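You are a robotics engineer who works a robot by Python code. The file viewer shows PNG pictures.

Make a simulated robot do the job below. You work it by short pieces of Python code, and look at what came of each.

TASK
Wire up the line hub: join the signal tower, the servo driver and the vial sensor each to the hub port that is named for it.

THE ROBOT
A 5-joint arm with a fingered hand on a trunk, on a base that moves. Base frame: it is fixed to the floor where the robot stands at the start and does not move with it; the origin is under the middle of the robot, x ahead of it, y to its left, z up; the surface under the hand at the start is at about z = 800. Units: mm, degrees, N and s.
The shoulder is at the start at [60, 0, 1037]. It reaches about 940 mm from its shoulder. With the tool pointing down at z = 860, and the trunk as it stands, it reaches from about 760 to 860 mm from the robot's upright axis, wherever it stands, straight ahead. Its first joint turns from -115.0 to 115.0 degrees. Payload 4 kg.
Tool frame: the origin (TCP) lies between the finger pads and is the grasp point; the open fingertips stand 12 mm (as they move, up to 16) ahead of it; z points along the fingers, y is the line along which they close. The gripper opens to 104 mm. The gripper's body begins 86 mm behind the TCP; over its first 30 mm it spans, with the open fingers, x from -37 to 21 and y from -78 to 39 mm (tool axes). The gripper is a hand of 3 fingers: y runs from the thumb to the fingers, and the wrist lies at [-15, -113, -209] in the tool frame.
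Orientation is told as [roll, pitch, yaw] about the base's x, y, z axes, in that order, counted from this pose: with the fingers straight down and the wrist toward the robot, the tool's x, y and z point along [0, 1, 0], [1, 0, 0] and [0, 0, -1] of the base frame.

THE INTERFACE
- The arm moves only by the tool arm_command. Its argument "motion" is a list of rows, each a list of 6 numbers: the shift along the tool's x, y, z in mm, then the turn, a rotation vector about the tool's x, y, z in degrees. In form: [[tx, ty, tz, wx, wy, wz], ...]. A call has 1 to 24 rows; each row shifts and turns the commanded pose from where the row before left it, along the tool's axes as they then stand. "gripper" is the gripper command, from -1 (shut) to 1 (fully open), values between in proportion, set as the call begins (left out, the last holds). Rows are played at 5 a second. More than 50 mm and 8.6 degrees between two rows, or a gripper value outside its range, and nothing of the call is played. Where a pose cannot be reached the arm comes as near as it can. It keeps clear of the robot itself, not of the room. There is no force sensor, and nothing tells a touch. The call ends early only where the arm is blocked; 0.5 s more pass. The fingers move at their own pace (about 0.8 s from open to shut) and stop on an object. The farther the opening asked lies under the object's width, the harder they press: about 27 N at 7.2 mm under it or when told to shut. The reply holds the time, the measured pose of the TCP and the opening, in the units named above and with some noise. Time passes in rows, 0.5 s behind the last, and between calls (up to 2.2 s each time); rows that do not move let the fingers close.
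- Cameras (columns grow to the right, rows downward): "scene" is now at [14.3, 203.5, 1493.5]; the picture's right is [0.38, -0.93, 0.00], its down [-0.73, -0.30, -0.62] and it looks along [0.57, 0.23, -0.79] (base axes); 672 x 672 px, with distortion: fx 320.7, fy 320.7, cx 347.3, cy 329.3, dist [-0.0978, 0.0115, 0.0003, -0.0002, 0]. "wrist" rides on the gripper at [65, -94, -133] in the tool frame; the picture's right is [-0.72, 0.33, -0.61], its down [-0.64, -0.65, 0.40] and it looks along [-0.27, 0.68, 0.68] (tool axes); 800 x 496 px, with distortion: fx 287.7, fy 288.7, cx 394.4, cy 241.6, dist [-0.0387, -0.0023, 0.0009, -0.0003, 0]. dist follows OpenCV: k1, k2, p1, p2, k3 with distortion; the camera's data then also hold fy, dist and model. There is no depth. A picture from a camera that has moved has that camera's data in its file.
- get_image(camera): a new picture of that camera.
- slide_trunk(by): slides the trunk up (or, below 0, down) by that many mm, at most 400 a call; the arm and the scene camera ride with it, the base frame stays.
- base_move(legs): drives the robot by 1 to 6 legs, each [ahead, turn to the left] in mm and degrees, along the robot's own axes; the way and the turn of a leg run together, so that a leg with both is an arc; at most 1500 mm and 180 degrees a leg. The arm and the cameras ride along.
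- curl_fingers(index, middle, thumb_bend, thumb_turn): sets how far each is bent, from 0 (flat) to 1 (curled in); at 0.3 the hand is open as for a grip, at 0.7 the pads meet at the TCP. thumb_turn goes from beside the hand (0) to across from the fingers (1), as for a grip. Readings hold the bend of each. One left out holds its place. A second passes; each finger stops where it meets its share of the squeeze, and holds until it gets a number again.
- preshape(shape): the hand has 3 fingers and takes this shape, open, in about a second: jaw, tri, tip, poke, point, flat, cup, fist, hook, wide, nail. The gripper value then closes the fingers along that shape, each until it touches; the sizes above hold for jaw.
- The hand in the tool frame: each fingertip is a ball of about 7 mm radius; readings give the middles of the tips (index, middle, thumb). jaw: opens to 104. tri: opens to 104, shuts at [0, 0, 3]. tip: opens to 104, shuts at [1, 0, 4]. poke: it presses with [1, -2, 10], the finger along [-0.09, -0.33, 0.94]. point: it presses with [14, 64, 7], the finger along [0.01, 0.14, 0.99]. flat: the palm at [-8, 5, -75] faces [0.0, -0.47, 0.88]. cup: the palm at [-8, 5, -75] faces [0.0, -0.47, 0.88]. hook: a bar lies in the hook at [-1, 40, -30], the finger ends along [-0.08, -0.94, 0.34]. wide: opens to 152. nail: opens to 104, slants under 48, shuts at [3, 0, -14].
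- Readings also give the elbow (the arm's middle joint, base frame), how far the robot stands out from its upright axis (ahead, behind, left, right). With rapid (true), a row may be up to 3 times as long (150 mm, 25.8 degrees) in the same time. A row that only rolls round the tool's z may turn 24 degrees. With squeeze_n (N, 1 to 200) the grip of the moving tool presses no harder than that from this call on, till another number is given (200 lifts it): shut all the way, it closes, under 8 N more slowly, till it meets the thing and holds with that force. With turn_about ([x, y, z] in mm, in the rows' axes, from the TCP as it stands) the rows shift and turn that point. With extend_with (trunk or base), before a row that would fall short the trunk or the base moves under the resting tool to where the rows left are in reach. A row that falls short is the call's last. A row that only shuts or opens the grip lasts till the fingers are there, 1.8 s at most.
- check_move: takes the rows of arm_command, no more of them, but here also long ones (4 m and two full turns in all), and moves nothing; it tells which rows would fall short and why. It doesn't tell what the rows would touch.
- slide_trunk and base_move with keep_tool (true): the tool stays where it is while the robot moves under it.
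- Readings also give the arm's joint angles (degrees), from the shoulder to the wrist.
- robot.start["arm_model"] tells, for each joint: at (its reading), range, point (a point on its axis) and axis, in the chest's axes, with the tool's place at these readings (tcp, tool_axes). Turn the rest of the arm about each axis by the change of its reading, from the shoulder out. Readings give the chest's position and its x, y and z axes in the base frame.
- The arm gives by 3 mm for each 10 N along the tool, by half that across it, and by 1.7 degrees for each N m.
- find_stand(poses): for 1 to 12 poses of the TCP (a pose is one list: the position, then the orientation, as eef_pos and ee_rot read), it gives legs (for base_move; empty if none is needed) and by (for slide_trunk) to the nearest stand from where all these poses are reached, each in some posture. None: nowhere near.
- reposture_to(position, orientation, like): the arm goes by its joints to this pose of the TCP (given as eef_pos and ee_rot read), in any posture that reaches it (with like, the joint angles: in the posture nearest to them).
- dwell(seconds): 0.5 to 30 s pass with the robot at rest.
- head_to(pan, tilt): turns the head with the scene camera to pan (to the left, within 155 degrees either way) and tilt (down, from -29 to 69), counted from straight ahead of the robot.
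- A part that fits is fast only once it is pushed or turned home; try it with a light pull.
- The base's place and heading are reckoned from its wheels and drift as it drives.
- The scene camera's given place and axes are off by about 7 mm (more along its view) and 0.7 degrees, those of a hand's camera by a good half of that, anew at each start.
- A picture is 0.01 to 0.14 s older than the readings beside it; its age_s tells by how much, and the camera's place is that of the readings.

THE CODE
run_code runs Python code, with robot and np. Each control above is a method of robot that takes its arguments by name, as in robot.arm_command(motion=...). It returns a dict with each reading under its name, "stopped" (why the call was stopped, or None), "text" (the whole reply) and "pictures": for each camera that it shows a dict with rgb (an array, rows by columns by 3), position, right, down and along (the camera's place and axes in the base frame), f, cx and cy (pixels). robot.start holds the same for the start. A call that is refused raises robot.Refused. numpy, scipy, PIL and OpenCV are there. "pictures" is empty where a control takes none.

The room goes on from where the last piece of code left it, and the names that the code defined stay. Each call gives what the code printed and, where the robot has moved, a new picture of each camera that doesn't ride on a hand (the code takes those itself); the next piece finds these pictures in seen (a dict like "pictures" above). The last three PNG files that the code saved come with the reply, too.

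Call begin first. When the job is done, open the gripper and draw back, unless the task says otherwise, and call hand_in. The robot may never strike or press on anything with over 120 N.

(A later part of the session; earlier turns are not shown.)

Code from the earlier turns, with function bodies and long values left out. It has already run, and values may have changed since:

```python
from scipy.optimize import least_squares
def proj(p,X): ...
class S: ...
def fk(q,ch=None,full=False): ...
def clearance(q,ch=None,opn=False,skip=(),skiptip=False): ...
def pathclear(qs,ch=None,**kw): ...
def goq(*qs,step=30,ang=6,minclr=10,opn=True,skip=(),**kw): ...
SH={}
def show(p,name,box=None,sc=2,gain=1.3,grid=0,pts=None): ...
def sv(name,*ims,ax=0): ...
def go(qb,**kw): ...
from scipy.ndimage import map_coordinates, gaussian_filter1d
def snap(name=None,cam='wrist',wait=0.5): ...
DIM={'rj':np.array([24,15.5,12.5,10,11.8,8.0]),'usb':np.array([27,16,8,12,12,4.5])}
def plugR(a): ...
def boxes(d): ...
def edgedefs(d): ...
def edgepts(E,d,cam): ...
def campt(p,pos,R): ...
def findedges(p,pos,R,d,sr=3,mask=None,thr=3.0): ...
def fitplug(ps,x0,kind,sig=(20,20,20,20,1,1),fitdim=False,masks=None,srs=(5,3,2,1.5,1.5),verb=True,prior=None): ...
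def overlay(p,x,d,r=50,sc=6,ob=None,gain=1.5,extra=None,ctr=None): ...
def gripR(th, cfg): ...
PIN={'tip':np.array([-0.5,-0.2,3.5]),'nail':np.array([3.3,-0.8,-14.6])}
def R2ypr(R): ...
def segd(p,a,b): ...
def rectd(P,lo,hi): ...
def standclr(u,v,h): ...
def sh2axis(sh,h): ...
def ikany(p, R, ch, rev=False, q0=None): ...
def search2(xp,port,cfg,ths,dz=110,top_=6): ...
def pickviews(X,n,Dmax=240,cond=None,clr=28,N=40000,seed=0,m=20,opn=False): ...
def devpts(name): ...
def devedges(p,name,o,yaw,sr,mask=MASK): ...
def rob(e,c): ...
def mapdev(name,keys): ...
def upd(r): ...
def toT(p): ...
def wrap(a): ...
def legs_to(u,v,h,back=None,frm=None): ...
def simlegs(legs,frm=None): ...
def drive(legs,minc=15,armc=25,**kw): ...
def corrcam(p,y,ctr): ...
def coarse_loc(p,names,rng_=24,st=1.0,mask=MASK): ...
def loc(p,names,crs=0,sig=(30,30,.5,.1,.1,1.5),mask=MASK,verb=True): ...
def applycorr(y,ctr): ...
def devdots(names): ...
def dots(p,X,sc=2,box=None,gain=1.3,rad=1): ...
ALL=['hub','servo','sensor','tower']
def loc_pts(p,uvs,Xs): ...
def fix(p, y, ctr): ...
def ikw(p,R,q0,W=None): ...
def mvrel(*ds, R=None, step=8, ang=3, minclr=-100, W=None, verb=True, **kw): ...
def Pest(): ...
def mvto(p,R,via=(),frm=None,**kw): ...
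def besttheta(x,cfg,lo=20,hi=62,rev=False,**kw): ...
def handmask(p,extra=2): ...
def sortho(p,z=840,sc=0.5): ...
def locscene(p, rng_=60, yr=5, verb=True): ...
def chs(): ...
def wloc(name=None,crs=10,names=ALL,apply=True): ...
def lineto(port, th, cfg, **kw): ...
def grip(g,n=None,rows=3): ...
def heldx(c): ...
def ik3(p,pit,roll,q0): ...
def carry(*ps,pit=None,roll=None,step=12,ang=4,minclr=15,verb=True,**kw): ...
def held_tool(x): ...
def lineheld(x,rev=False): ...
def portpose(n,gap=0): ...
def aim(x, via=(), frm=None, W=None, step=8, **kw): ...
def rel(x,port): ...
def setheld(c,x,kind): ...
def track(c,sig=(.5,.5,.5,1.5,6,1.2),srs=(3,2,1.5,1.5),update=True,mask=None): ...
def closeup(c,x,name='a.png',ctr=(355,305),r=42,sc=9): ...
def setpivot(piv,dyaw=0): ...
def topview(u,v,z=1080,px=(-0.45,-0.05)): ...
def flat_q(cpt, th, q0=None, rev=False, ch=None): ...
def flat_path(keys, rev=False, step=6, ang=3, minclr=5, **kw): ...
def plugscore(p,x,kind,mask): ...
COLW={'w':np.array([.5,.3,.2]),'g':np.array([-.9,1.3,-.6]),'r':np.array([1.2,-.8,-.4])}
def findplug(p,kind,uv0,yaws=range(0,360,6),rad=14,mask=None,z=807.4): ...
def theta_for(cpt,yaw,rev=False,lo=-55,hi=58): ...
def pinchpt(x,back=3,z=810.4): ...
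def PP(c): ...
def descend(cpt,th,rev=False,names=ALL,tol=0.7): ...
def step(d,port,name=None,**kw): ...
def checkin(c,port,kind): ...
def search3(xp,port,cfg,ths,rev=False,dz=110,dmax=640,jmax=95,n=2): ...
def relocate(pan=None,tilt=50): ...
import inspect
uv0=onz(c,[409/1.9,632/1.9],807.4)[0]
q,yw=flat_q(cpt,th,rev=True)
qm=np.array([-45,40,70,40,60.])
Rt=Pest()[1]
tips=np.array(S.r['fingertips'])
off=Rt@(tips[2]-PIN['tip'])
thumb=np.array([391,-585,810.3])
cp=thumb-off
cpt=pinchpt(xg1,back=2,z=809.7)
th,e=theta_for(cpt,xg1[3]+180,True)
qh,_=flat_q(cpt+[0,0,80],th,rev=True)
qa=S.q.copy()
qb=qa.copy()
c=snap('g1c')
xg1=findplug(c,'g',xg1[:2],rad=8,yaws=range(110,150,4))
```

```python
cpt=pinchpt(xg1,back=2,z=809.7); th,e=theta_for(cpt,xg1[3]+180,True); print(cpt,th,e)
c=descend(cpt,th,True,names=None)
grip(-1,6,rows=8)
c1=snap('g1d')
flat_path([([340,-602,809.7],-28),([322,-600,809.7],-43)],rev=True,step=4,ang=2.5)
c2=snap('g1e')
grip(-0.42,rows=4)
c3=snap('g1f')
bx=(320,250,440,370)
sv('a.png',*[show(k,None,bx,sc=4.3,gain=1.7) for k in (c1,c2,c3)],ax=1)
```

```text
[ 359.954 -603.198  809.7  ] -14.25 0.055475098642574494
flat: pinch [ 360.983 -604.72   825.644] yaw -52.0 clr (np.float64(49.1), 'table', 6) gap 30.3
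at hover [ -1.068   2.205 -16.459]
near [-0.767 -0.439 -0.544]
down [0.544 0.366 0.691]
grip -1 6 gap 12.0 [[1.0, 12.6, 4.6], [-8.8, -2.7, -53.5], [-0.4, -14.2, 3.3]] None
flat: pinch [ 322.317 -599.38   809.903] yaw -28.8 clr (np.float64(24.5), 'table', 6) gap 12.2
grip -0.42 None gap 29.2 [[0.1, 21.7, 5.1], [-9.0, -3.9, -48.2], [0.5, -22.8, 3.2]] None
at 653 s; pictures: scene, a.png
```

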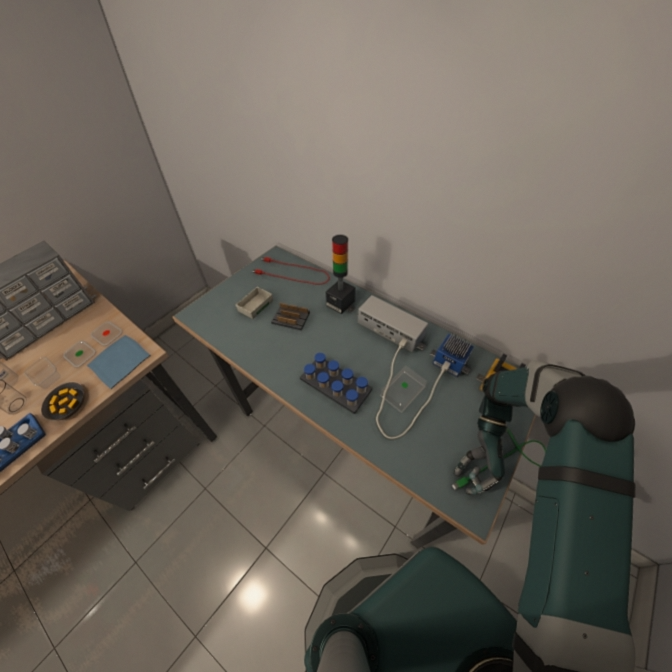

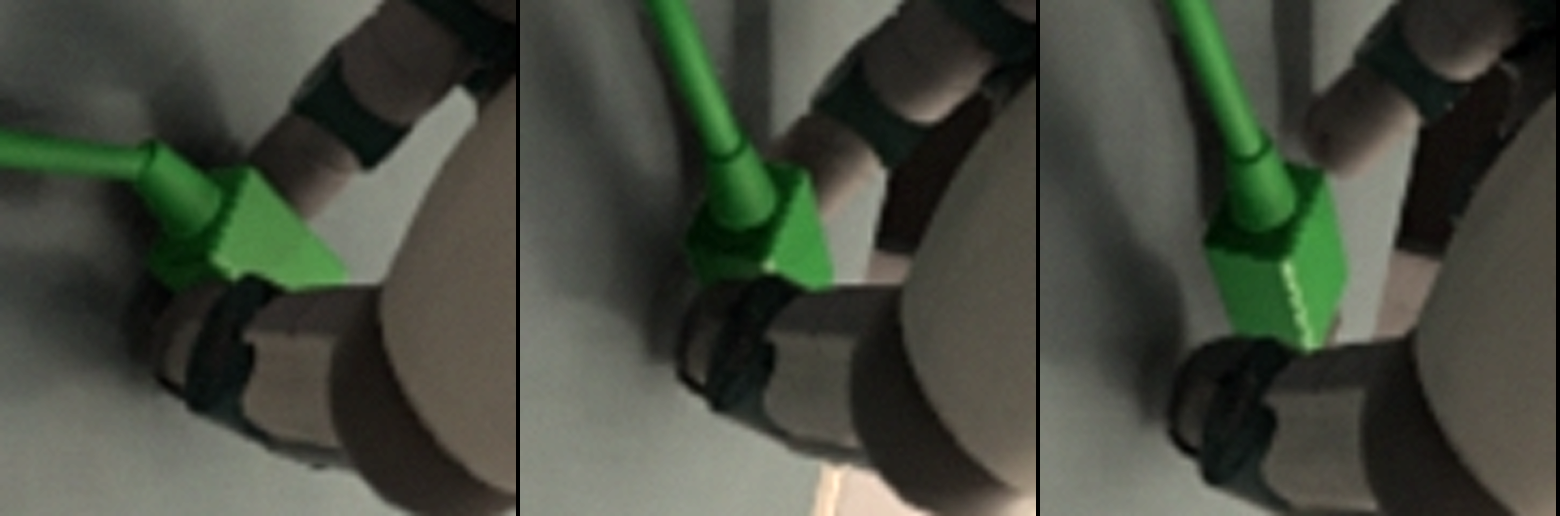

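```python
for k in ('g1f',): SH[k]['P']=SH[k]['tp']; SH[k]['Rt']=SH[k]['tR']
flat_path([([322,-600,865],-43)],rev=True,step=8)
c=snap('g1g'); c['P']=c['tp']; c['Rt']=c['tR']
xg1=findplug(c,'g',[321,-599],rad=8,yaws=range(135,170,3))
x2,_,_=fitplug([SH['g1f']],xg1,'g',sig=(3,3,.15,8,.3,.3),masks=[handmask(SH['g1f'])],srs=(4,3,2,1.5,1.5))
sv('a.png',overlay(c,xg1,DIM['g'],r=40,sc=9),overlay(SH['g1f'],x2,DIM['g'],r=40,sc=9),ax=1); show(c,'b.png',sc=1.6)
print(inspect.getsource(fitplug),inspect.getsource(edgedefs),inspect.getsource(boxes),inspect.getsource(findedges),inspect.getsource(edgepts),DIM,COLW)
```

```text
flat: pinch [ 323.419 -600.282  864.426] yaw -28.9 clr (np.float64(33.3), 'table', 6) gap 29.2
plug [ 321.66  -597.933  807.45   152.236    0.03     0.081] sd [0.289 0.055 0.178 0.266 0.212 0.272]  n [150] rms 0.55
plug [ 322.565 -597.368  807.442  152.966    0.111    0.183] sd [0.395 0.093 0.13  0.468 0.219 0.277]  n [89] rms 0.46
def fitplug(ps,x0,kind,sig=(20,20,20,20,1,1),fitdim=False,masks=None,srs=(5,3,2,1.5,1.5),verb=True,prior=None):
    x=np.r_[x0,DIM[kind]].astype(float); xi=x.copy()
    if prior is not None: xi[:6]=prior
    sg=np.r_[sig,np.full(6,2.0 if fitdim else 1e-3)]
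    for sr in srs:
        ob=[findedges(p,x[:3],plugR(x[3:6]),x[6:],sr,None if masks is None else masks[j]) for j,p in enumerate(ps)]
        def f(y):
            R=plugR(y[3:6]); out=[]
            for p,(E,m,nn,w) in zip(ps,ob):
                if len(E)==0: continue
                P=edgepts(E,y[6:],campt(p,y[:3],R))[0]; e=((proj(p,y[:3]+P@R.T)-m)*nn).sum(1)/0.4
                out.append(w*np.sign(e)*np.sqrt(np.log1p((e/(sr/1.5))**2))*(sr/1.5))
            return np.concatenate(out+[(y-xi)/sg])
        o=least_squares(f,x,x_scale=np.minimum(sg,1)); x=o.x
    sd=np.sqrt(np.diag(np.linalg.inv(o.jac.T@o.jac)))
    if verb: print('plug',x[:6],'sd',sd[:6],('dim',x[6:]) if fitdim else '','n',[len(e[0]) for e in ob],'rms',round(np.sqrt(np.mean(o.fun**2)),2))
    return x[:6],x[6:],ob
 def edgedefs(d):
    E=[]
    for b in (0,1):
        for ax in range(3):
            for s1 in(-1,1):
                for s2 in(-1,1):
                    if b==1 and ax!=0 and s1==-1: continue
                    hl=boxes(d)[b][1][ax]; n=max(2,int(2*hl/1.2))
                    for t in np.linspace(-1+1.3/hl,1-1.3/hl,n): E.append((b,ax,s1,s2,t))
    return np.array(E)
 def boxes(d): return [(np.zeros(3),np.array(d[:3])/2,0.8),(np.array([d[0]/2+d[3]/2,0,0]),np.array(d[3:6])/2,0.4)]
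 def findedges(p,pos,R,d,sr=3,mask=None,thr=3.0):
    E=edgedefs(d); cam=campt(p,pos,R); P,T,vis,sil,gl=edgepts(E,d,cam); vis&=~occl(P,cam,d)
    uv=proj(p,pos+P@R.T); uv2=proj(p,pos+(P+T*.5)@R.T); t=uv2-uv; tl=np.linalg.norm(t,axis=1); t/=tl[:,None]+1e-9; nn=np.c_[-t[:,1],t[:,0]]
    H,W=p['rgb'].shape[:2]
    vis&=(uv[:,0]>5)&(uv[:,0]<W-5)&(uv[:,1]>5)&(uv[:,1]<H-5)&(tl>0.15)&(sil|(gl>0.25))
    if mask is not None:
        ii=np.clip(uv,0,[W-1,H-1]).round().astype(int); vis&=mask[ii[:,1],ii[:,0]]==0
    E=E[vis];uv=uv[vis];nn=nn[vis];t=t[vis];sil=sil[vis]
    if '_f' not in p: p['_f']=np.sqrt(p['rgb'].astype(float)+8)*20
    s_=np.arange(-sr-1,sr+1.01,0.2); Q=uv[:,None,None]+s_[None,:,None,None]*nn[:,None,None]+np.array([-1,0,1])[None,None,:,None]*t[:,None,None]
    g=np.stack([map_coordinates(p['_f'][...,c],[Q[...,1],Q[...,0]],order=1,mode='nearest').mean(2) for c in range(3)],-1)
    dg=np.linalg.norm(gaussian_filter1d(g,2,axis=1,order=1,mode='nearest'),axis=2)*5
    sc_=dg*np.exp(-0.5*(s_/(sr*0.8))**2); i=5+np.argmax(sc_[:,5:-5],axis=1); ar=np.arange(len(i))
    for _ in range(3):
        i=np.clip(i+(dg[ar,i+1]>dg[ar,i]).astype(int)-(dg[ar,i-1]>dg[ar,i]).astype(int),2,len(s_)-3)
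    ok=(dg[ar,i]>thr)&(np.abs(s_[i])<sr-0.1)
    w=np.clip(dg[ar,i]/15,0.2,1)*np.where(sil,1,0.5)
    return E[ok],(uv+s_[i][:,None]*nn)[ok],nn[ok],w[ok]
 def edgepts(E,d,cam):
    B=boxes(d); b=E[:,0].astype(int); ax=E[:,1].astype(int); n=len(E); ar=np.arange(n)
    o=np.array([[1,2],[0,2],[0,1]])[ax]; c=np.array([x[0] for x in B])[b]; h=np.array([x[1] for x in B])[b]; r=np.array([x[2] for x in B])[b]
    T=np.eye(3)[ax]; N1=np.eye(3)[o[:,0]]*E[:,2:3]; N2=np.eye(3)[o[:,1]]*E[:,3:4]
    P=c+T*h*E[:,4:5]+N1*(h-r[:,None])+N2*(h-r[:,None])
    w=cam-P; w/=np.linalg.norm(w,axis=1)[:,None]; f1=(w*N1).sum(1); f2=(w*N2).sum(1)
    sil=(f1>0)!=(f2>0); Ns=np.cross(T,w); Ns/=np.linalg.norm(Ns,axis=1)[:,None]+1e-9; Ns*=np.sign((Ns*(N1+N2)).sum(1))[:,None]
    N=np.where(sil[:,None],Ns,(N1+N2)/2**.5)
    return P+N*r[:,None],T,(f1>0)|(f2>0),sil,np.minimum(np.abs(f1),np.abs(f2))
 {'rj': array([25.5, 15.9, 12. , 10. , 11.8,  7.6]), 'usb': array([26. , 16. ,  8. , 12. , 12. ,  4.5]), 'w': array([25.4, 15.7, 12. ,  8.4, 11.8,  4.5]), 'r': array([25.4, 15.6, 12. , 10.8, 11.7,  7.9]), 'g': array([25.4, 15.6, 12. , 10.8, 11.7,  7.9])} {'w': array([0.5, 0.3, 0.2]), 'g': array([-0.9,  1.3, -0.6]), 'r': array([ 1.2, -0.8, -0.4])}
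at 655 s; pictures: scene, a.png, b.png
```

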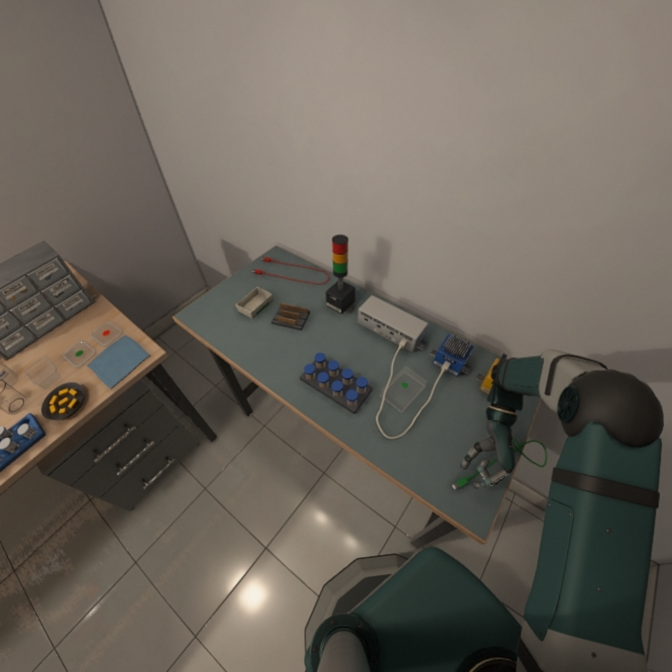

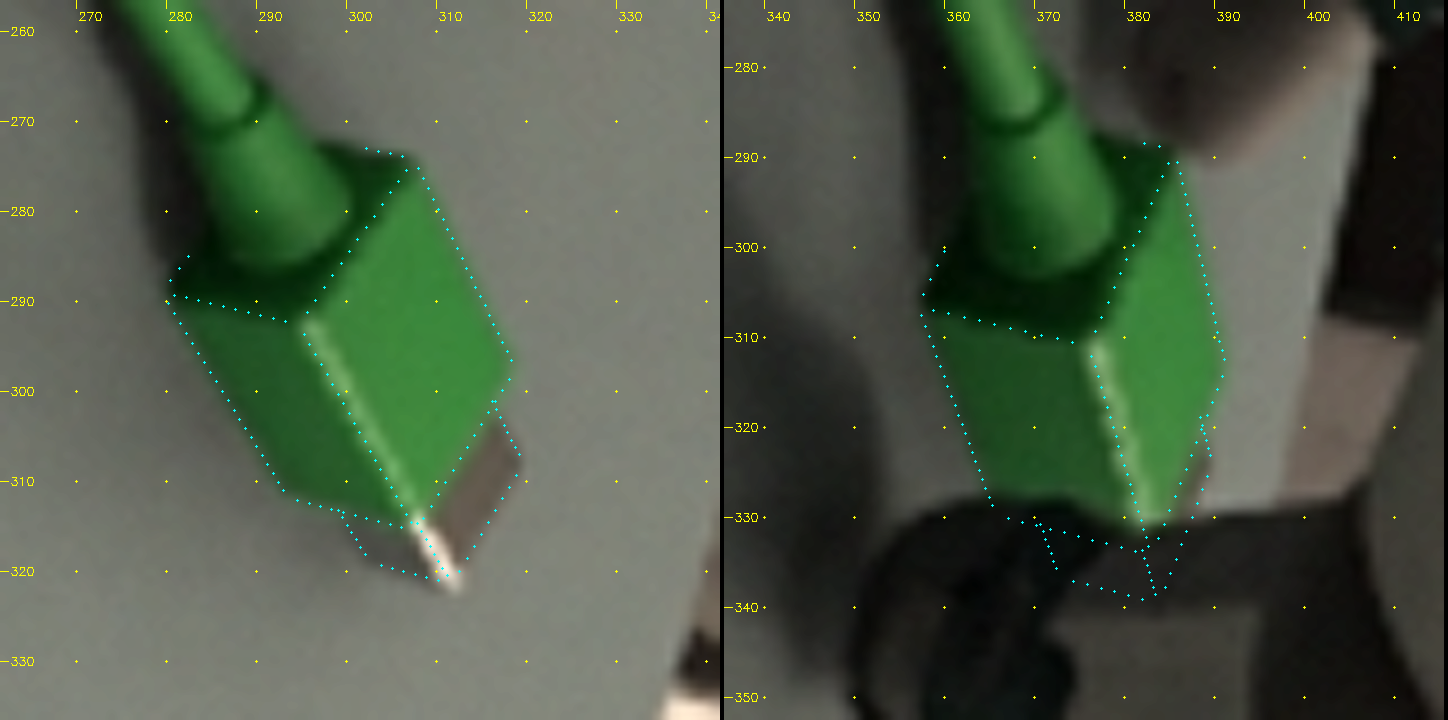

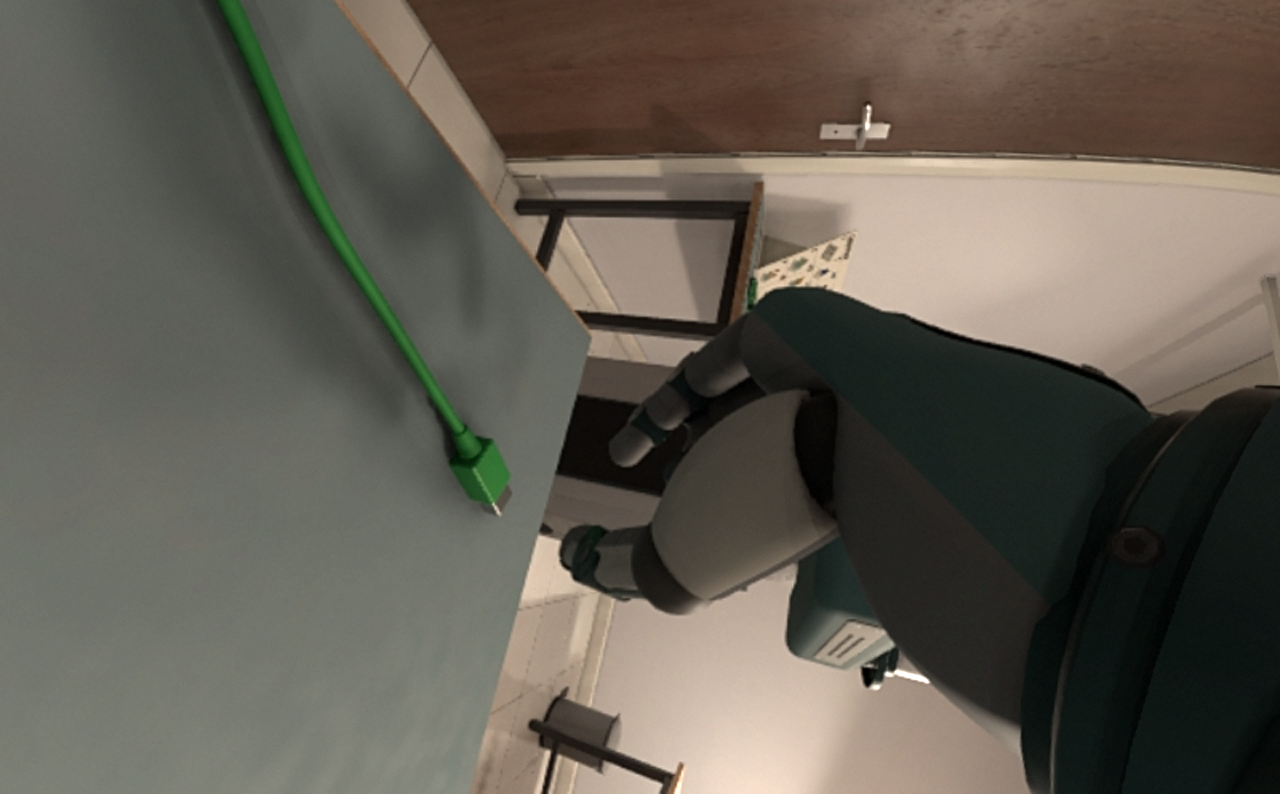

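```python
xg1=np.r_[322.1,-597.7,807.4,152.5,0,0]
cpt=pinchpt(xg1,back=2,z=809.7); th,e=theta_for(cpt,xg1[3]+180,True); print(cpt,th,e)
th=-44.5
c=descend(cpt,th,True,names=None); c['P']=c['tp']; c['Rt']=c['tR']; SH['g1h']=c
x2,_,_=fitplug([c],xg1,'g',sig=(3,3,.15,8,.3,.3),masks=[handmask(c)],srs=(4,3,2,1.5,1.5))
print('pinch in plug',plugR(x2[3:6]).T@(PP(c)-x2[:3]), 'tool yaw rel',R2ypr(gripR(44.5,'B')@(c['Rt'].T@plugR(x2[3:6]))))
sv('a.png',overlay(c,x2,DIM['g'],r=45,sc=9))
```

```text
[ 323.874 -598.623  809.7  ] -46.0 0.023306544916152916
flat: pinch [ 324.221 -598.35   825.985] yaw -28.1 clr (np.float64(35.7), 'pg2', 13) gap 29.2
at hover [ -0.375  -0.241 -16.624]
near [ 0.367 -0.06  -1.541]
down [-0.739  0.49  -0.199]
plug [ 322.206 -597.317  807.429  152.167    0.083    0.147] sd [0.415 0.105 0.129 0.522 0.234 0.275]  n [88] rms 0.44
pinch in plug [-3.017  2.062  2.716] tool yaw rel [0.174 0.082 0.347]
at 660 s; pictures: scene, a.png
```

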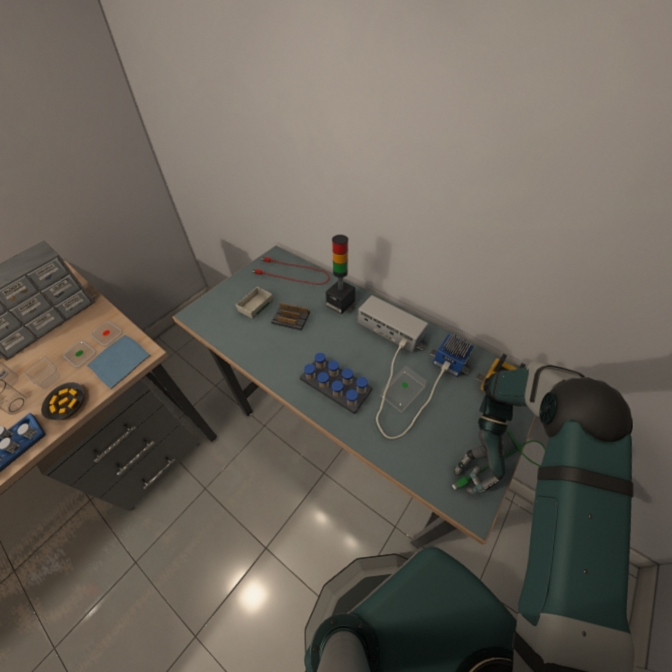

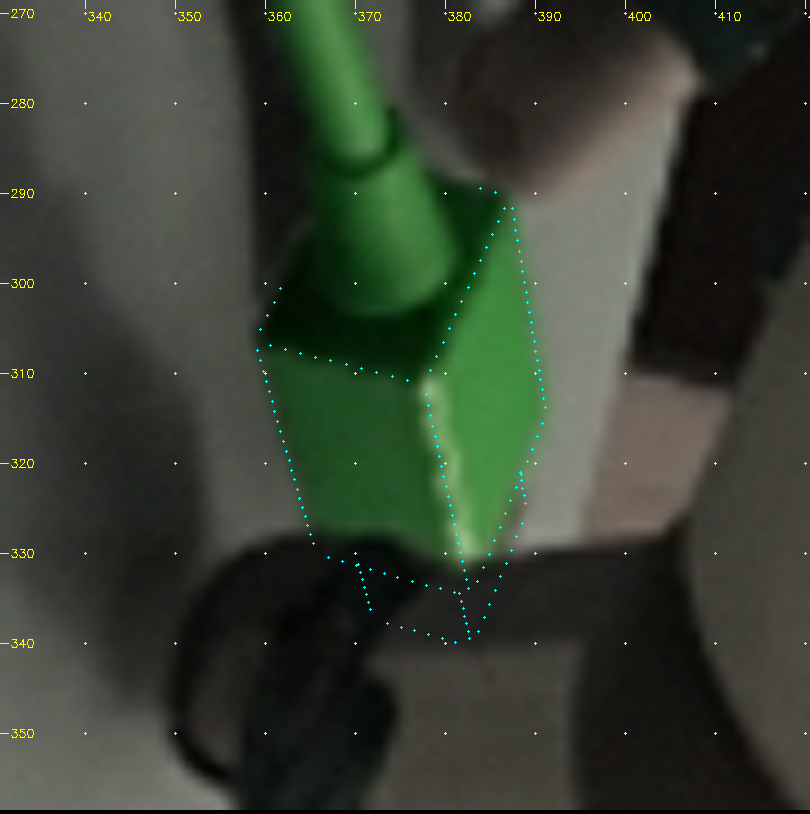

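```python
mvrel(plugR(x2[3:6])@[0.8,-1.3,-0.4],step=1,verb=False)
c0=snap('g1i'); c0['P']=c0['tp']; c0['Rt']=c0['tR']
x2,_,_=fitplug([c0],x2,'g',sig=(3,3,.15,8,.3,.3),masks=[handmask(c0)],srs=(4,3,2,1.5,1.5))
print('pinch in plug',plugR(x2[3:6]).T@(PP(c0)-x2[:3]))
grip(-1,6,rows=8); grip(-1,30,rows=4)
c=snap('g1j'); c['P']=c['tp']; c['Rt']=c['tR']
x,_,_=fitplug([c],x2,'g',sig=(3,3,.15,8,.3,.3),masks=[handmask(c)],srs=(4,3,2,1.5,1.5))
S.th=44.5; S.cfg='B'; setheld(c,x,'g')
m=handmask(c); o=overlay(c,x,DIM['g'],r=40,sc=9)
sv('a.png',o,show(c,None,(330,265,410,345),sc=9,gain=2.2),ax=1)
```

```text
plug [ 323.073 -597.549  807.391  153.139    0.211    0.269] sd [0.418 0.096 0.129 0.49  0.208 0.275]  n [95] rms 0.52
pinch in plug [-0.87   0.777  2.152]
grip -1 6 gap 9.2 [[1.1, 10.7, 4.9], [-8.7, -2.7, -58.0], [0.2, -15.3, 3.7]] None
grip -1 30 gap 7.3 [[1.5, 10.3, 3.9], [-8.7, -2.7, -58.0], [0.0, -13.9, 2.5]] None
plug [ 322.79  -595.291  807.292  151.55     0.224    0.044] sd [0.498 0.236 0.144 1.44  0.296 0.292]  n [43] rms 0.56
held [-0.301 -2.672  6.757] rel to nominal [-0.542  0.126  0.245] pinch in plug [-3.254  0.849  1.79 ]
at 665 s; pictures: scene, a.png
```

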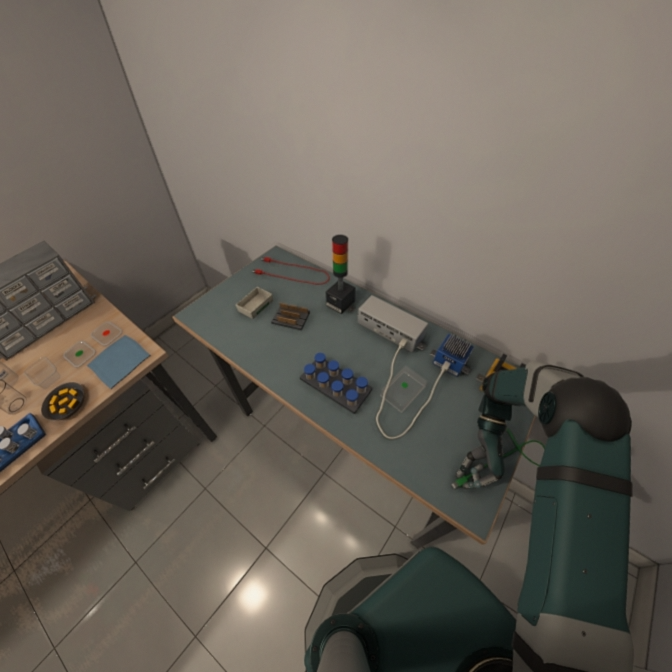

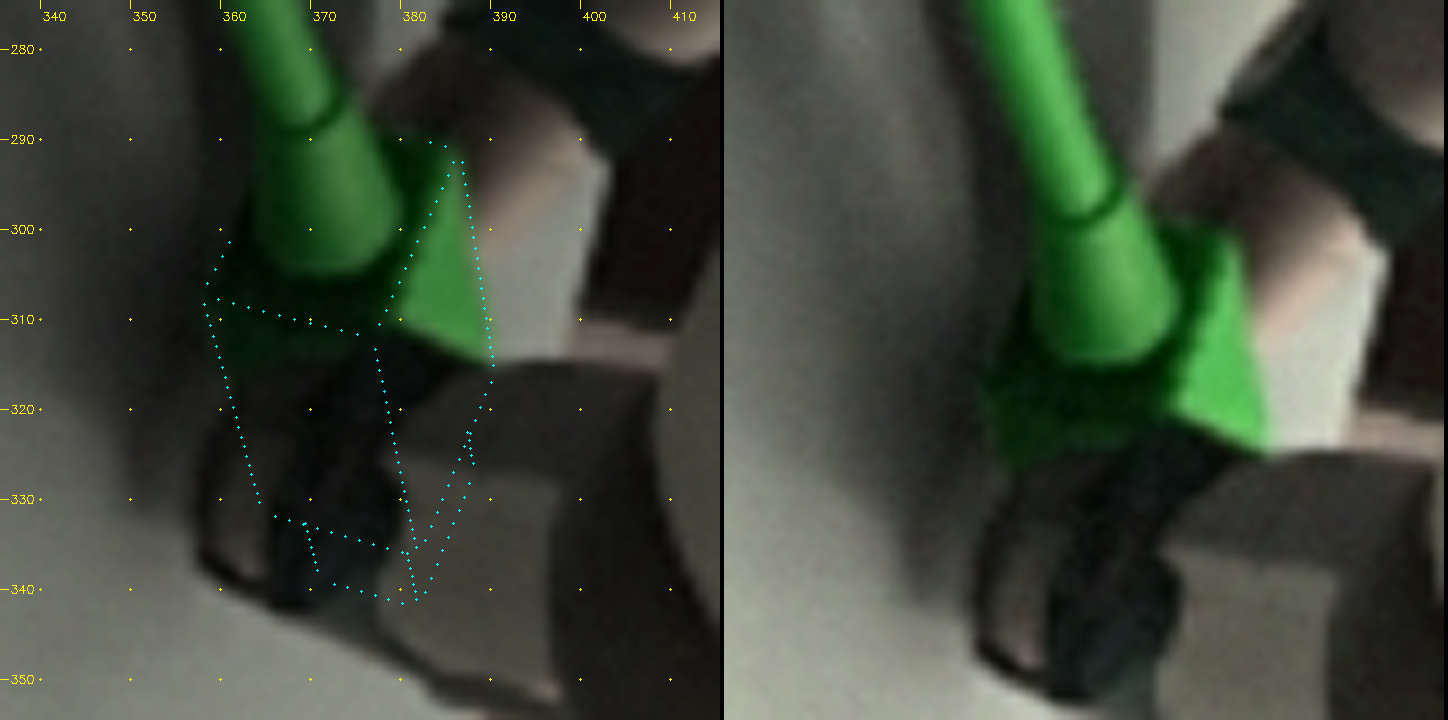

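```python
mvrel([0,0,15],step=3); cA=snap('g1k')
carry([320,-590,900],[330,-540,1020])
cB=snap('g1l')
sv('a.png',*[show(k,None,(330,265,410,345),sc=6,gain=2.0) for k in (SH['g1j'],cA,cB)],ax=1)
s=snap('s5','scene',wait=0); show(s,'b.png',box=(380,300,600,520),sc=4.5,gain=1.6)
```

```text
mv [ 0.  0. 15.] rot err [ 0.  0. -0.] clr (np.float64(27.5), 'table', 6) p [ 325.263 -601.312  825.8  ] gap 7.3
carry p [ 330.184 -538.605 1021.3  ] q [-45.5  44.1  82.8 108.2 121.6] clr (np.float64(41.7), 'pg2', 13) gap 7.2
at 673 s; pictures: scene, a.png, b.png
```

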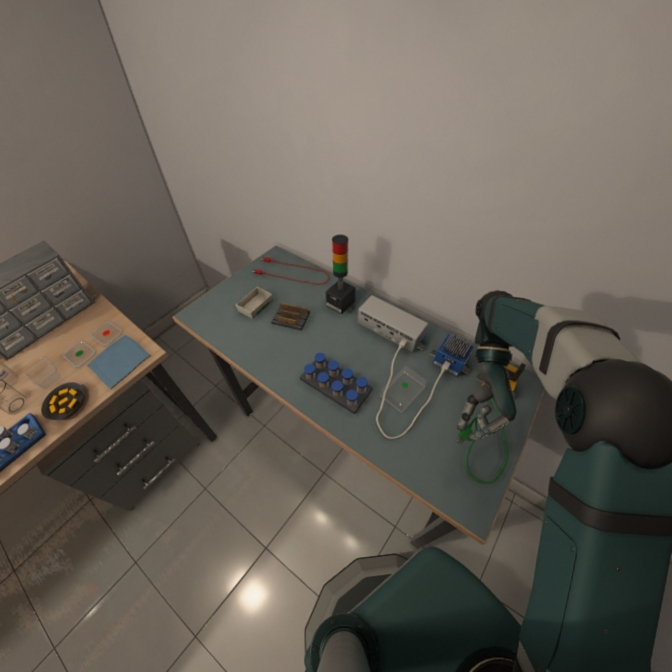

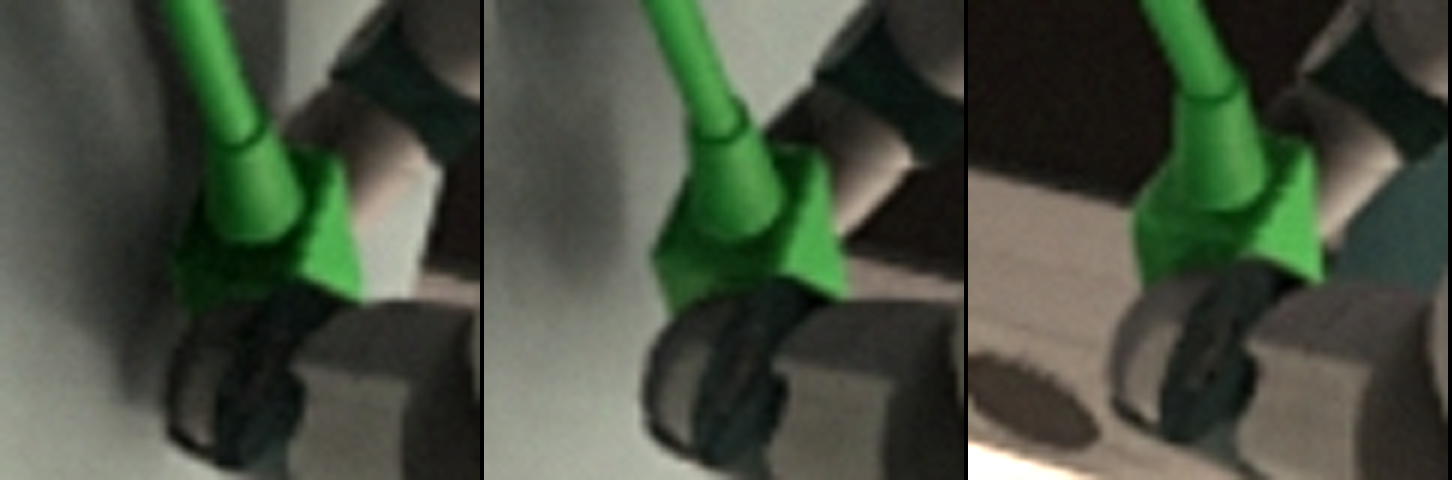

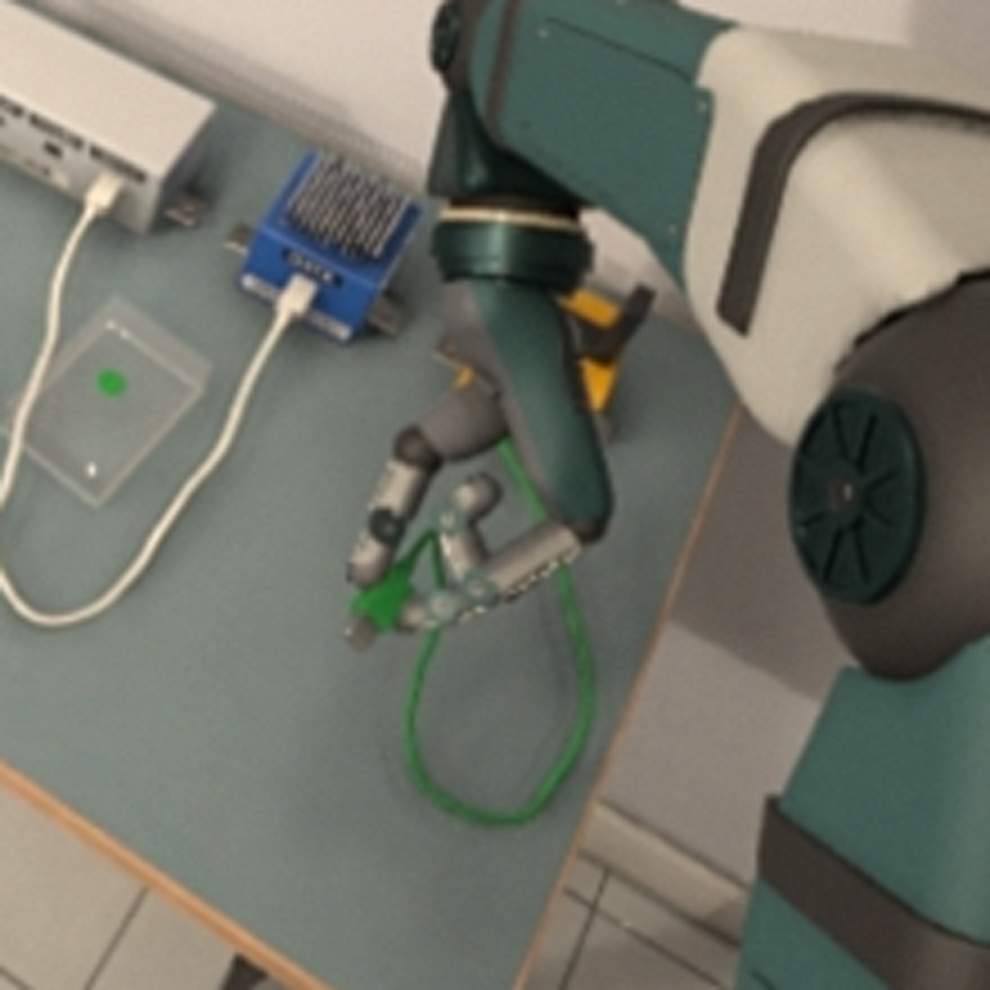

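```python
ims=[]
for k in ('g1j','g1k','g1l'):
    p=SH[k]; p['P']=p['tp']; p['Rt']=p['tR']; print(k,p['tips'][[0,2]].tolist())
    x0=np.r_[p['P']+p['Rt']@S.Hp0,R2ypr(p['Rt']@S.HR0)]
    xx,_,_=fitplug([p],x0,'g',sig=(1.5,1.5,1.5,8,8,12),masks=[handmask(p)],srs=(5,4,3,2,1.5,1.5))
    print('   rel',plugR(x0[3:6]).T@(xx[:3]-x0[:3]),R2ypr(plugR(x0[3:6]).T@plugR(xx[3:6])))
    ims.append(overlay(p,xx,DIM['g'],r=32,sc=8,ctr=(373,305),gain=2))
sv('a.png',*ims,ax=1)
```

```text
g1j [[1.5, 10.3, 3.9], [0.0, -13.9, 2.5]]
plug [ 322.915 -595.462  807.321  150.983    0.334   -3.15 ] sd [1.239 0.574 0.587 3.204 1.782 1.244]  n [44] rms 0.3
   rel [-0.192  0.091  0.028] [-0.568  0.109 -3.193]
g1k [[1.5, 10.3, 3.9], [0.0, -13.9, 2.5]]
plug [ 323.655 -597.345  821.809  159.543    2.889   -0.553] sd [1.035 0.574 0.531 2.913 1.738 1.285]  n [51] rms 0.52
   rel [-1.623  0.01   0.61 ] [ 7.989  2.673 -0.628]
g1l [[1.5, 10.3, 3.9], [2.5, -14.1, 3.5]]
plug [ 327.727 -535.854 1015.339  154.753    0.611    2.989] sd [1.15  0.635 0.547 2.666 1.39  1.395]  n [47] rms 0.41
   rel [-1.408  0.435 -0.851] [-5.2    0.364  2.766]
at 673 s; pictures: a.png
```

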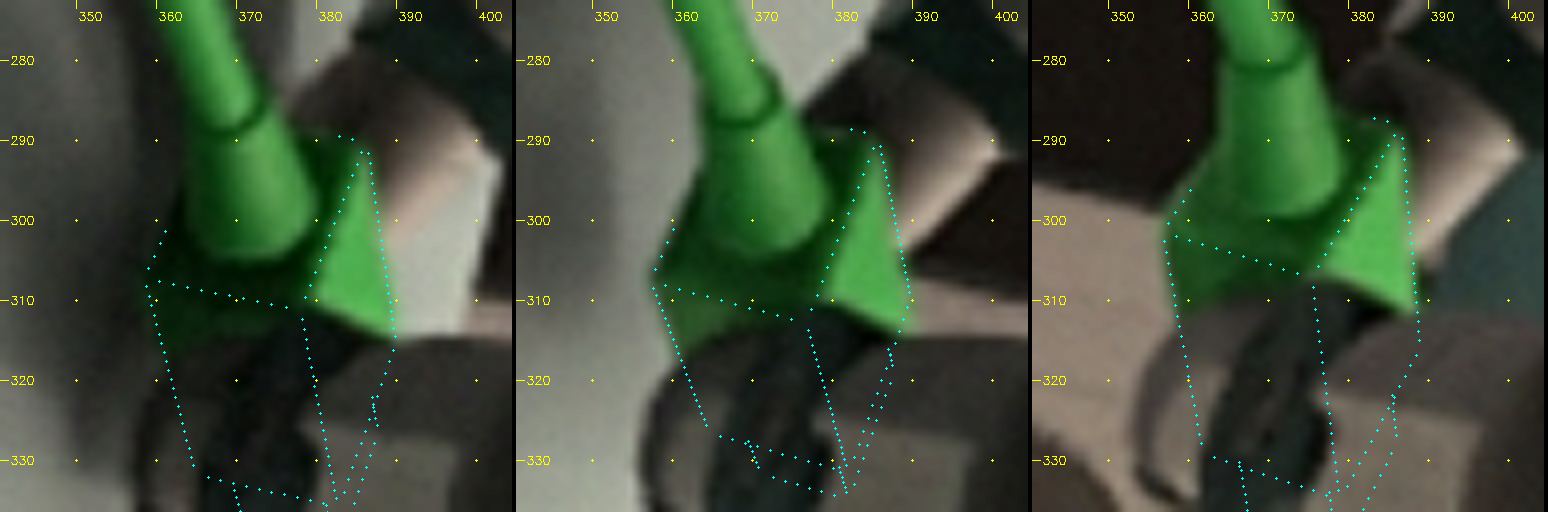

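```python
def bootpts(b,cam):
    # b=(L,r1,r2); returns points, tangents, type (0 silhouette,1 base ring,2 end ring)
    L,r1,r2=b; x1=-12.7; x2=x1-L; P=[];T=[];K=[]
    xa=x1-L*r1/(r1-r2); w=cam-np.array([xa,0,0]); k=(r1-r2)/L
    rho=np.hypot(w[1],w[2]); ph=np.arctan2(w[2],w[1]); cs=np.clip(k*w[0]/rho,-1,1)
    for s_ in(-1,1):
        a=ph+s_*np.arccos(cs); e=np.array([0,np.cos(a),np.sin(a)])
        A=np.array([x1,0,0])+r1*e; B=np.array([x2,0,0])+r2*e
        for t in np.linspace(.15,.85,8): P.append(A+(B-A)*t); T.append((B-A)/np.linalg.norm(B-A)); K.append(0)
    for x_,r,kk,sp in((x1,r1,1,1.1),(x2,r2,2,1.2)):
        for a in ph+np.linspace(-sp,sp,9):
            P.append(np.array([x_,r*np.cos(a),r*np.sin(a)])); T.append(np.array([0,-np.sin(a),np.cos(a)])); K.append(kk)
    return np.array(P),np.array(T),np.array(K)
def bootedges(p,x,b,sr,mask=None):
    R=plugR(x[3:6]); cam=campt(p,x[:3],R); P,T,K=bootpts(b,cam)
    uv=proj(p,x[:3]+P@R.T); t=proj(p,x[:3]+(P+T*.3)@R.T)-uv; t/=np.linalg.norm(t,axis=1)[:,None]; nn=np.c_[-t[:,1],t[:,0]]
    if '_f' not in p: p['_f']=np.sqrt(p['rgb'].astype(float)+8)*20
    s_=np.arange(-sr-1,sr+1.01,0.1); Q=uv[:,None,None]+s_[None,:,None,None]*nn[:,None,None]+np.array([-.7,0,.7])[None,None,:,None]*t[:,None,None]
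    g=np.stack([map_coordinates(p['_f'][...,c],[Q[...,1],Q[...,0]],order=1,mode='nearest').mean(2) for c in range(3)],-1)
    dg=np.linalg.norm(gaussian_filter1d(g,4,axis=1,order=1,mode='nearest'),axis=2)*10
    ln=gaussian_filter1d(g.sum(2),6,axis=1,order=2,mode='nearest')*100/1.5
    dg=np.where((K==2)[:,None],ln,dg); ar=np.arange(len(K))
    i=10+np.argmax((dg*np.exp(-0.5*(s_/(sr*.8))**2))[:,10:-10],axis=1)
    for _ in range(5): i=np.clip(i+(dg[ar,i+1]>dg[ar,i]).astype(int)-(dg[ar,i-1]>dg[ar,i]).astype(int),2,len(s_)-3)
    ok=(dg[ar,i]>4)&(np.abs(s_[i])<sr-.1)
    if mask is not None: ii=uv.round().astype(int); ok&=mask[ii[:,1],ii[:,0]]==0
    return ok,uv+s_[i][:,None]*nn,nn,np.clip(dg[ar,i]/15,.2,1)
def bootres(p,x,b,ob):
    ok,m,nn,w=ob; R=plugR(x[3:6]); P,_,_=bootpts(b,campt(p,x[:3],R)); return (((proj(p,x[:3]+P@R.T)-m)*nn).sum(1)/0.4)[ok],w[ok]
cal=[]
for k,x0 in (('g1g',[321.66,-597.93,807.4,152.2,0,0]),('g1f',[322.5,-597.4,807.4,152.5,0,0]),('g1h',[322.2,-597.3,807.4,152.3,0,0]),('g1i',[323,-597.5,807.4,152.8,0,0]),('g1c',[358.7,-601.6,807.4,128.1,0,0]),('g1b',[357.8,-602,807.4,129.7,0,0])):
    p=SH[k]; xx,_,_=fitplug([p],x0,'g',sig=(3,3,.15,8,.2,.2),masks=[handmask(p)],srs=(2,1.5,1.5),verb=False); cal.append((p,xx))
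b=np.array([11.,4.5,3.])
for sr in (4,3,2,1.5,1.5):
    obs=[bootedges(p,xx,b,sr) for p,xx in cal]
    def f(bb):
        o=[]
        for (p,xx),ob in zip(cal,obs): e,w=bootres(p,xx,bb,ob); o.append(w*np.sign(e)*np.sqrt(np.log1p((e/(sr/1.5))**2))*sr/1.5)
        return np.concatenate(o)
    o=least_squares(f,b); b=o.x; print(b,len(o.fun),np.sqrt(np.mean(o.fun**2)))
def bootW(p,x,b): R=plugR(x[3:6]); return x[:3]+bootpts(b,campt(p,x[:3],R))[0]@R.T
ims=[]
for p,xx in cal[:1]+cal[2:3]+cal[4:5]:
    uv=proj(p,bootW(p,xx,b)); ims.append(overlay(p,xx,DIM['g'],r=24,sc=11,ctr=tuple(uv.mean(0).round().astype(int)+[3,6]),gain=2,extra=bootW(p,xx,b)))
sv('a.png',*ims,ax=1)
```

```text
[12.932  4.366  2.771] 204 1.6816422845118009
[13.035  4.331  2.828] 197 1.2735781539307103
[13.107  4.262  2.859] 198 0.9542978118802625
[13.148  4.24   2.88 ] 193 0.8090842431814688
[13.187  4.236  2.889] 192 0.7988829499899663
at 673 s; pictures: a.png
```

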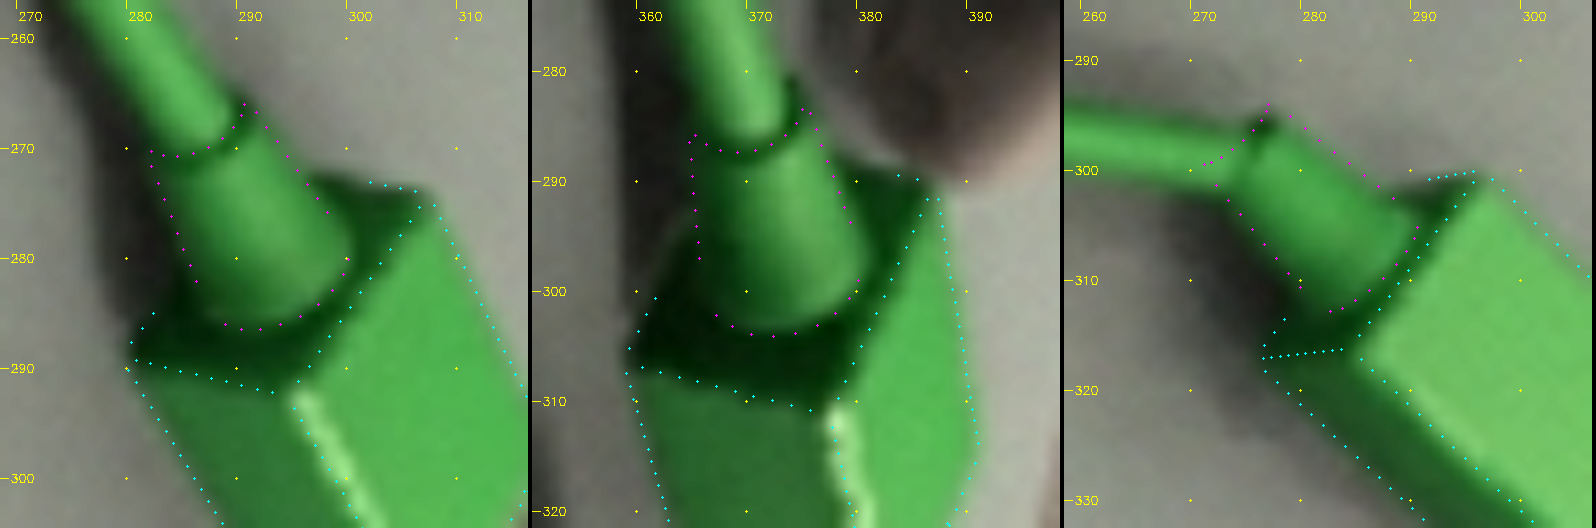

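```python
src=inspect.getsource(bootpts).replace("L,r1,r2=b;","L,r1,r2,r3=b;").replace("(x2,r2,2,1.2)","(x2,r3,2,1.1)")
exec(src)
b=np.array([12.,4.25,2.9,2.4])
for sr in (2,1.5,1.5):
    obs=[bootedges(p,xx,b,sr) for p,xx in cal[:4]]
    def f(bb):
        o=[]
        for (p,xx),ob in zip(cal,obs): e,w=bootres(p,xx,bb,ob); o.append(w*np.sign(e)*np.sqrt(np.log1p((e/(sr/1.5))**2))*sr/1.5)
        return np.concatenate(o+[(bb[3:]-2.4)/.1])
    o=least_squares(f,b); b=o.x; print(b,len(o.fun),np.sqrt(np.mean(o.fun**2)))
BOOT=b.copy()
def fitB(p,x0,kind='g',pin=None,pinsig=(1.2,.4,1.),osig=(6,8,6),srs=(3,2,1.5,1.5),verb=True,xsig=None):
    # x0: start and orientation prior; pin: wanted pinch point in plug axes
    m=handmask(p); x=np.array(x0,float); d=DIM[kind].copy(); pw=p['P']+p['Rt']@S.pin
    for sr in srs:
        E,mm,nn,w=findedges(p,x[:3],plugR(x[3:6]),d,sr,m); ob=bootedges(p,x,BOOT,sr,m); k=sr/1.5
        def f(y):
            R=plugR(y[3:6]); P=edgepts(E,d,campt(p,y[:3],R))[0]; e=((proj(p,y[:3]+P@R.T)-mm)*nn).sum(1)/0.4; e2,w2=bootres(p,y,BOOT,ob); e=np.r_[e,e2]
            o=[np.r_[w,w2]*np.sign(e)*np.sqrt(np.log1p((e/k)**2))*k,(y[3:]-x0[3:])/np.array(osig)]
            if pin is not None: o.append((R.T@(pw-y[:3])-pin)/np.array(pinsig))
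            if xsig is not None: o.append((y[:3]-x0[:3])/np.array(xsig))
            return np.concatenate(o)
        o=least_squares(f,x); x=o.x
    C=np.linalg.inv(o.jac.T@o.jac); R=plugR(x[3:6])
    if verb: print('x',x.round(2),'sd',np.sqrt(np.diag(C)).round(2),'n',len(E),ob[0].sum(),'rms',round(np.sqrt(np.mean(o.fun**2)),2),'pin',(R.T@(pw-x[:3])).round(2),'rel',R2ypr(gripR(S.th,S.cfg)@p['Rt'].T@R).round(1),'nose in tool',(p['Rt'].T@(x[:3]+R@[22,0,0]-p['P'])).round(2))
    return x
def ovB(p,x,r=32,sc=8,ctr=(373,300),kind='g',dev=False): return overlay(p,x,DIM[kind],r=r,sc=sc,ctr=ctr,gain=1.9,extra=bootW(p,x,BOOT) if not dev else np.r_[bootW(p,x,BOOT),devdots(ALL)])
ims=[]
for k in ('g1j','g1k','g1l'):
    p=SH[k]; x0=np.r_[p['P']+p['Rt']@S.Hp0,R2ypr(p['Rt']@S.HR0)]
    xx=fitB(p,x0,pin=np.array([-2.5,0.3,2]),srs=(6,4,3,2,1.5,1.5)); ims.append(ovB(p,xx))
sv('a.png',*ims,ax=1)
```

```text
[12.393  4.185  3.244  2.312] 136 0.7504915615187118
[12.418  4.18   3.222  2.337] 136 0.6551846411893071
[12.413  4.182  3.228  2.332] 136 0.6467561418504287
x [ 322.77 -595.74  807.23  154.2     0.47   -3.29] sd [0.63 0.17 0.21 0.59 0.44 0.94] n 47 34 rms 0.53 pin [-3.04  0.48  1.87] rel [ 2.1  0.4 -3.1] nose in tool [-15.7   -1.46  22.17]
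x [ 321.94 -596.61  821.59  154.23    0.52    0.19] sd [0.69 0.21 0.23 0.74 0.49 1.08] n 49 32 rms 0.67 pin [-3.46  0.83  1.37] rel [2.1 0.4 0.4] nose in tool [-16.32  -1.67  22.16]
x [ 327.79 -535.84 1015.38  154.52    0.06    2.39] sd [0.54 0.2  0.21 0.7  0.5  1.  ] n 47 34 rms 0.54 pin [-1.81  0.37  2.6 ] rel [-6.  -0.   2.4] nose in tool [-14.31  -4.54  21.63]
at 673 s; pictures: a.png
```

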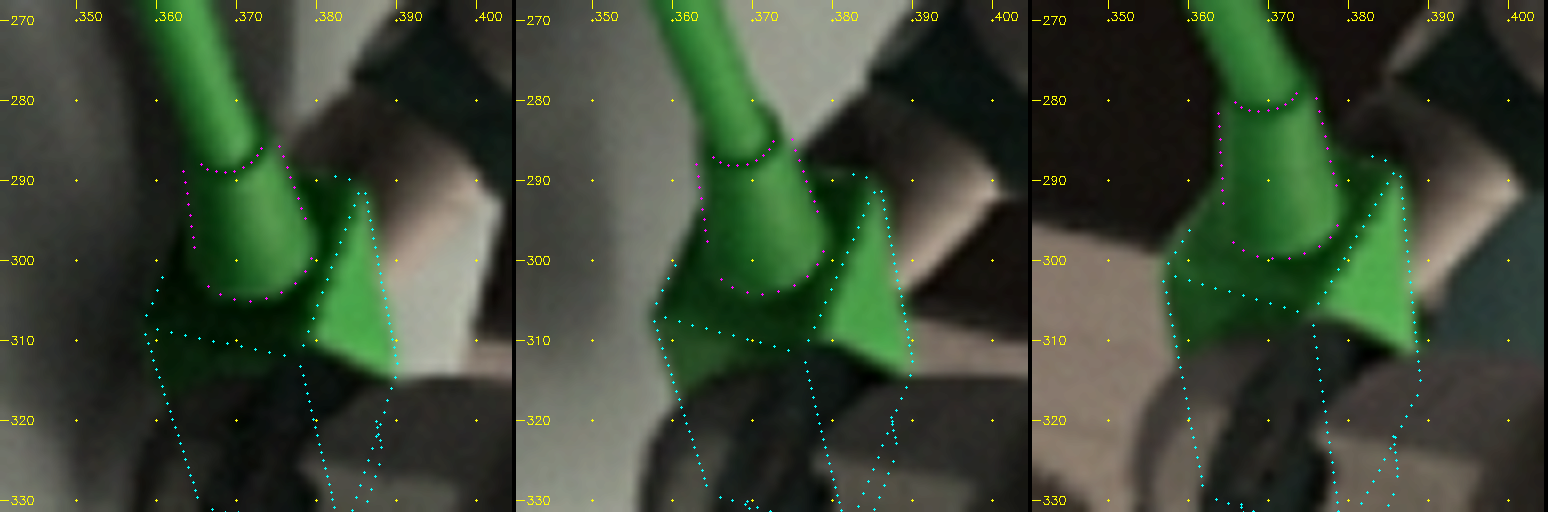

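```python
def trackB(c,srs=(4,3,2,1.5,1.5),**kw):
    if 'P' not in c: c['P']=c['tp']; c['Rt']=c['tR']
    S.pin=0.5*S.pin+0.5*(c['tips'][0]+c['tips'][2])/2
    x=fitB(c,heldx(c),S.kind,pin=S.pinB,srs=srs,**kw); S.Hp=c['Rt'].T@(x[:3]-c['P']); S.HR=c['Rt'].T@plugR(x[3:6]); return x
S.pinB=np.array([-2.5,0.3,2]); S.pin=(SH['g1l']['tips'][0]+SH['g1l']['tips'][2])/2
x=trackB(SH['g1l'],srs=(6,4,3,2,1.5,1.5))
carry([360,-500,1030],pit=180,roll=32,ang=5)
c1=snap('g1m'); x1=trackB(c1)
carry([400,-440,1010],pit=124.5,roll=-58.5,ang=5)
c2=snap('g1n'); x2=trackB(c2)
sv('a.png',ovB(c1,x1),ovB(c2,x2),ax=1); print(c2['tips'],lineheld(portpose('hSENSOR',5)))
show(c2,'b.png',sc=1.5)
```

```text
x [ 328.   -535.84 1015.42  154.7     0.19    2.62] sd [0.54 0.2  0.21 0.7  0.5  1.  ] n 46 34 rms 0.54 pin [-2.16  0.27  1.32] rel [-5.8  0.1  2.6] nose in tool [-14.17  -4.55  21.51]
carry p [ 358.635 -502.299 1031.3  ] q [-46.7  20.7 106.6  52.6  31.7] clr (np.float64(174.4), 'prongs', 13) gap 6.6
x [ 353.65 -503.41 1027.49 -117.21   26.95  -53.63] sd [0.16 0.29 0.56 0.44 1.4  0.89] n 50 28 rms 0.7 pin [-4.16  0.39  0.56] rel [ -1.1  -9.  -10.4] nose in tool [-20.39  -2.93  19.01]
carry p [ 400.885 -440.653 1009.4  ] q [-56.6  16.1 135.5 -27.2 -58.5] clr (np.float64(184.2), 'clear', 6) gap 6.7
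x [ 403.61 -442.21 1003.99   -4.96   -0.16   -3.45] sd [0.59 0.28 0.22 0.64 0.47 0.86] n 46 31 rms 0.73 pin [-1.48 -0.19  1.77] rel [ 3.6 -0.1 -3.7] nose in tool [-14.83  -0.26  21.32]
[[  1.5  10.3   3.9]
 [ -9.2  -3.7 -59.2]
 [ -0.1 -13.7   3.8]] (np.float64(-35.12403045987099), np.float64(671.7227185992867), array([-100.356, -709.306]), np.float64(80.67801723656322))
at 685 s; pictures: scene, a.png, b.png
```

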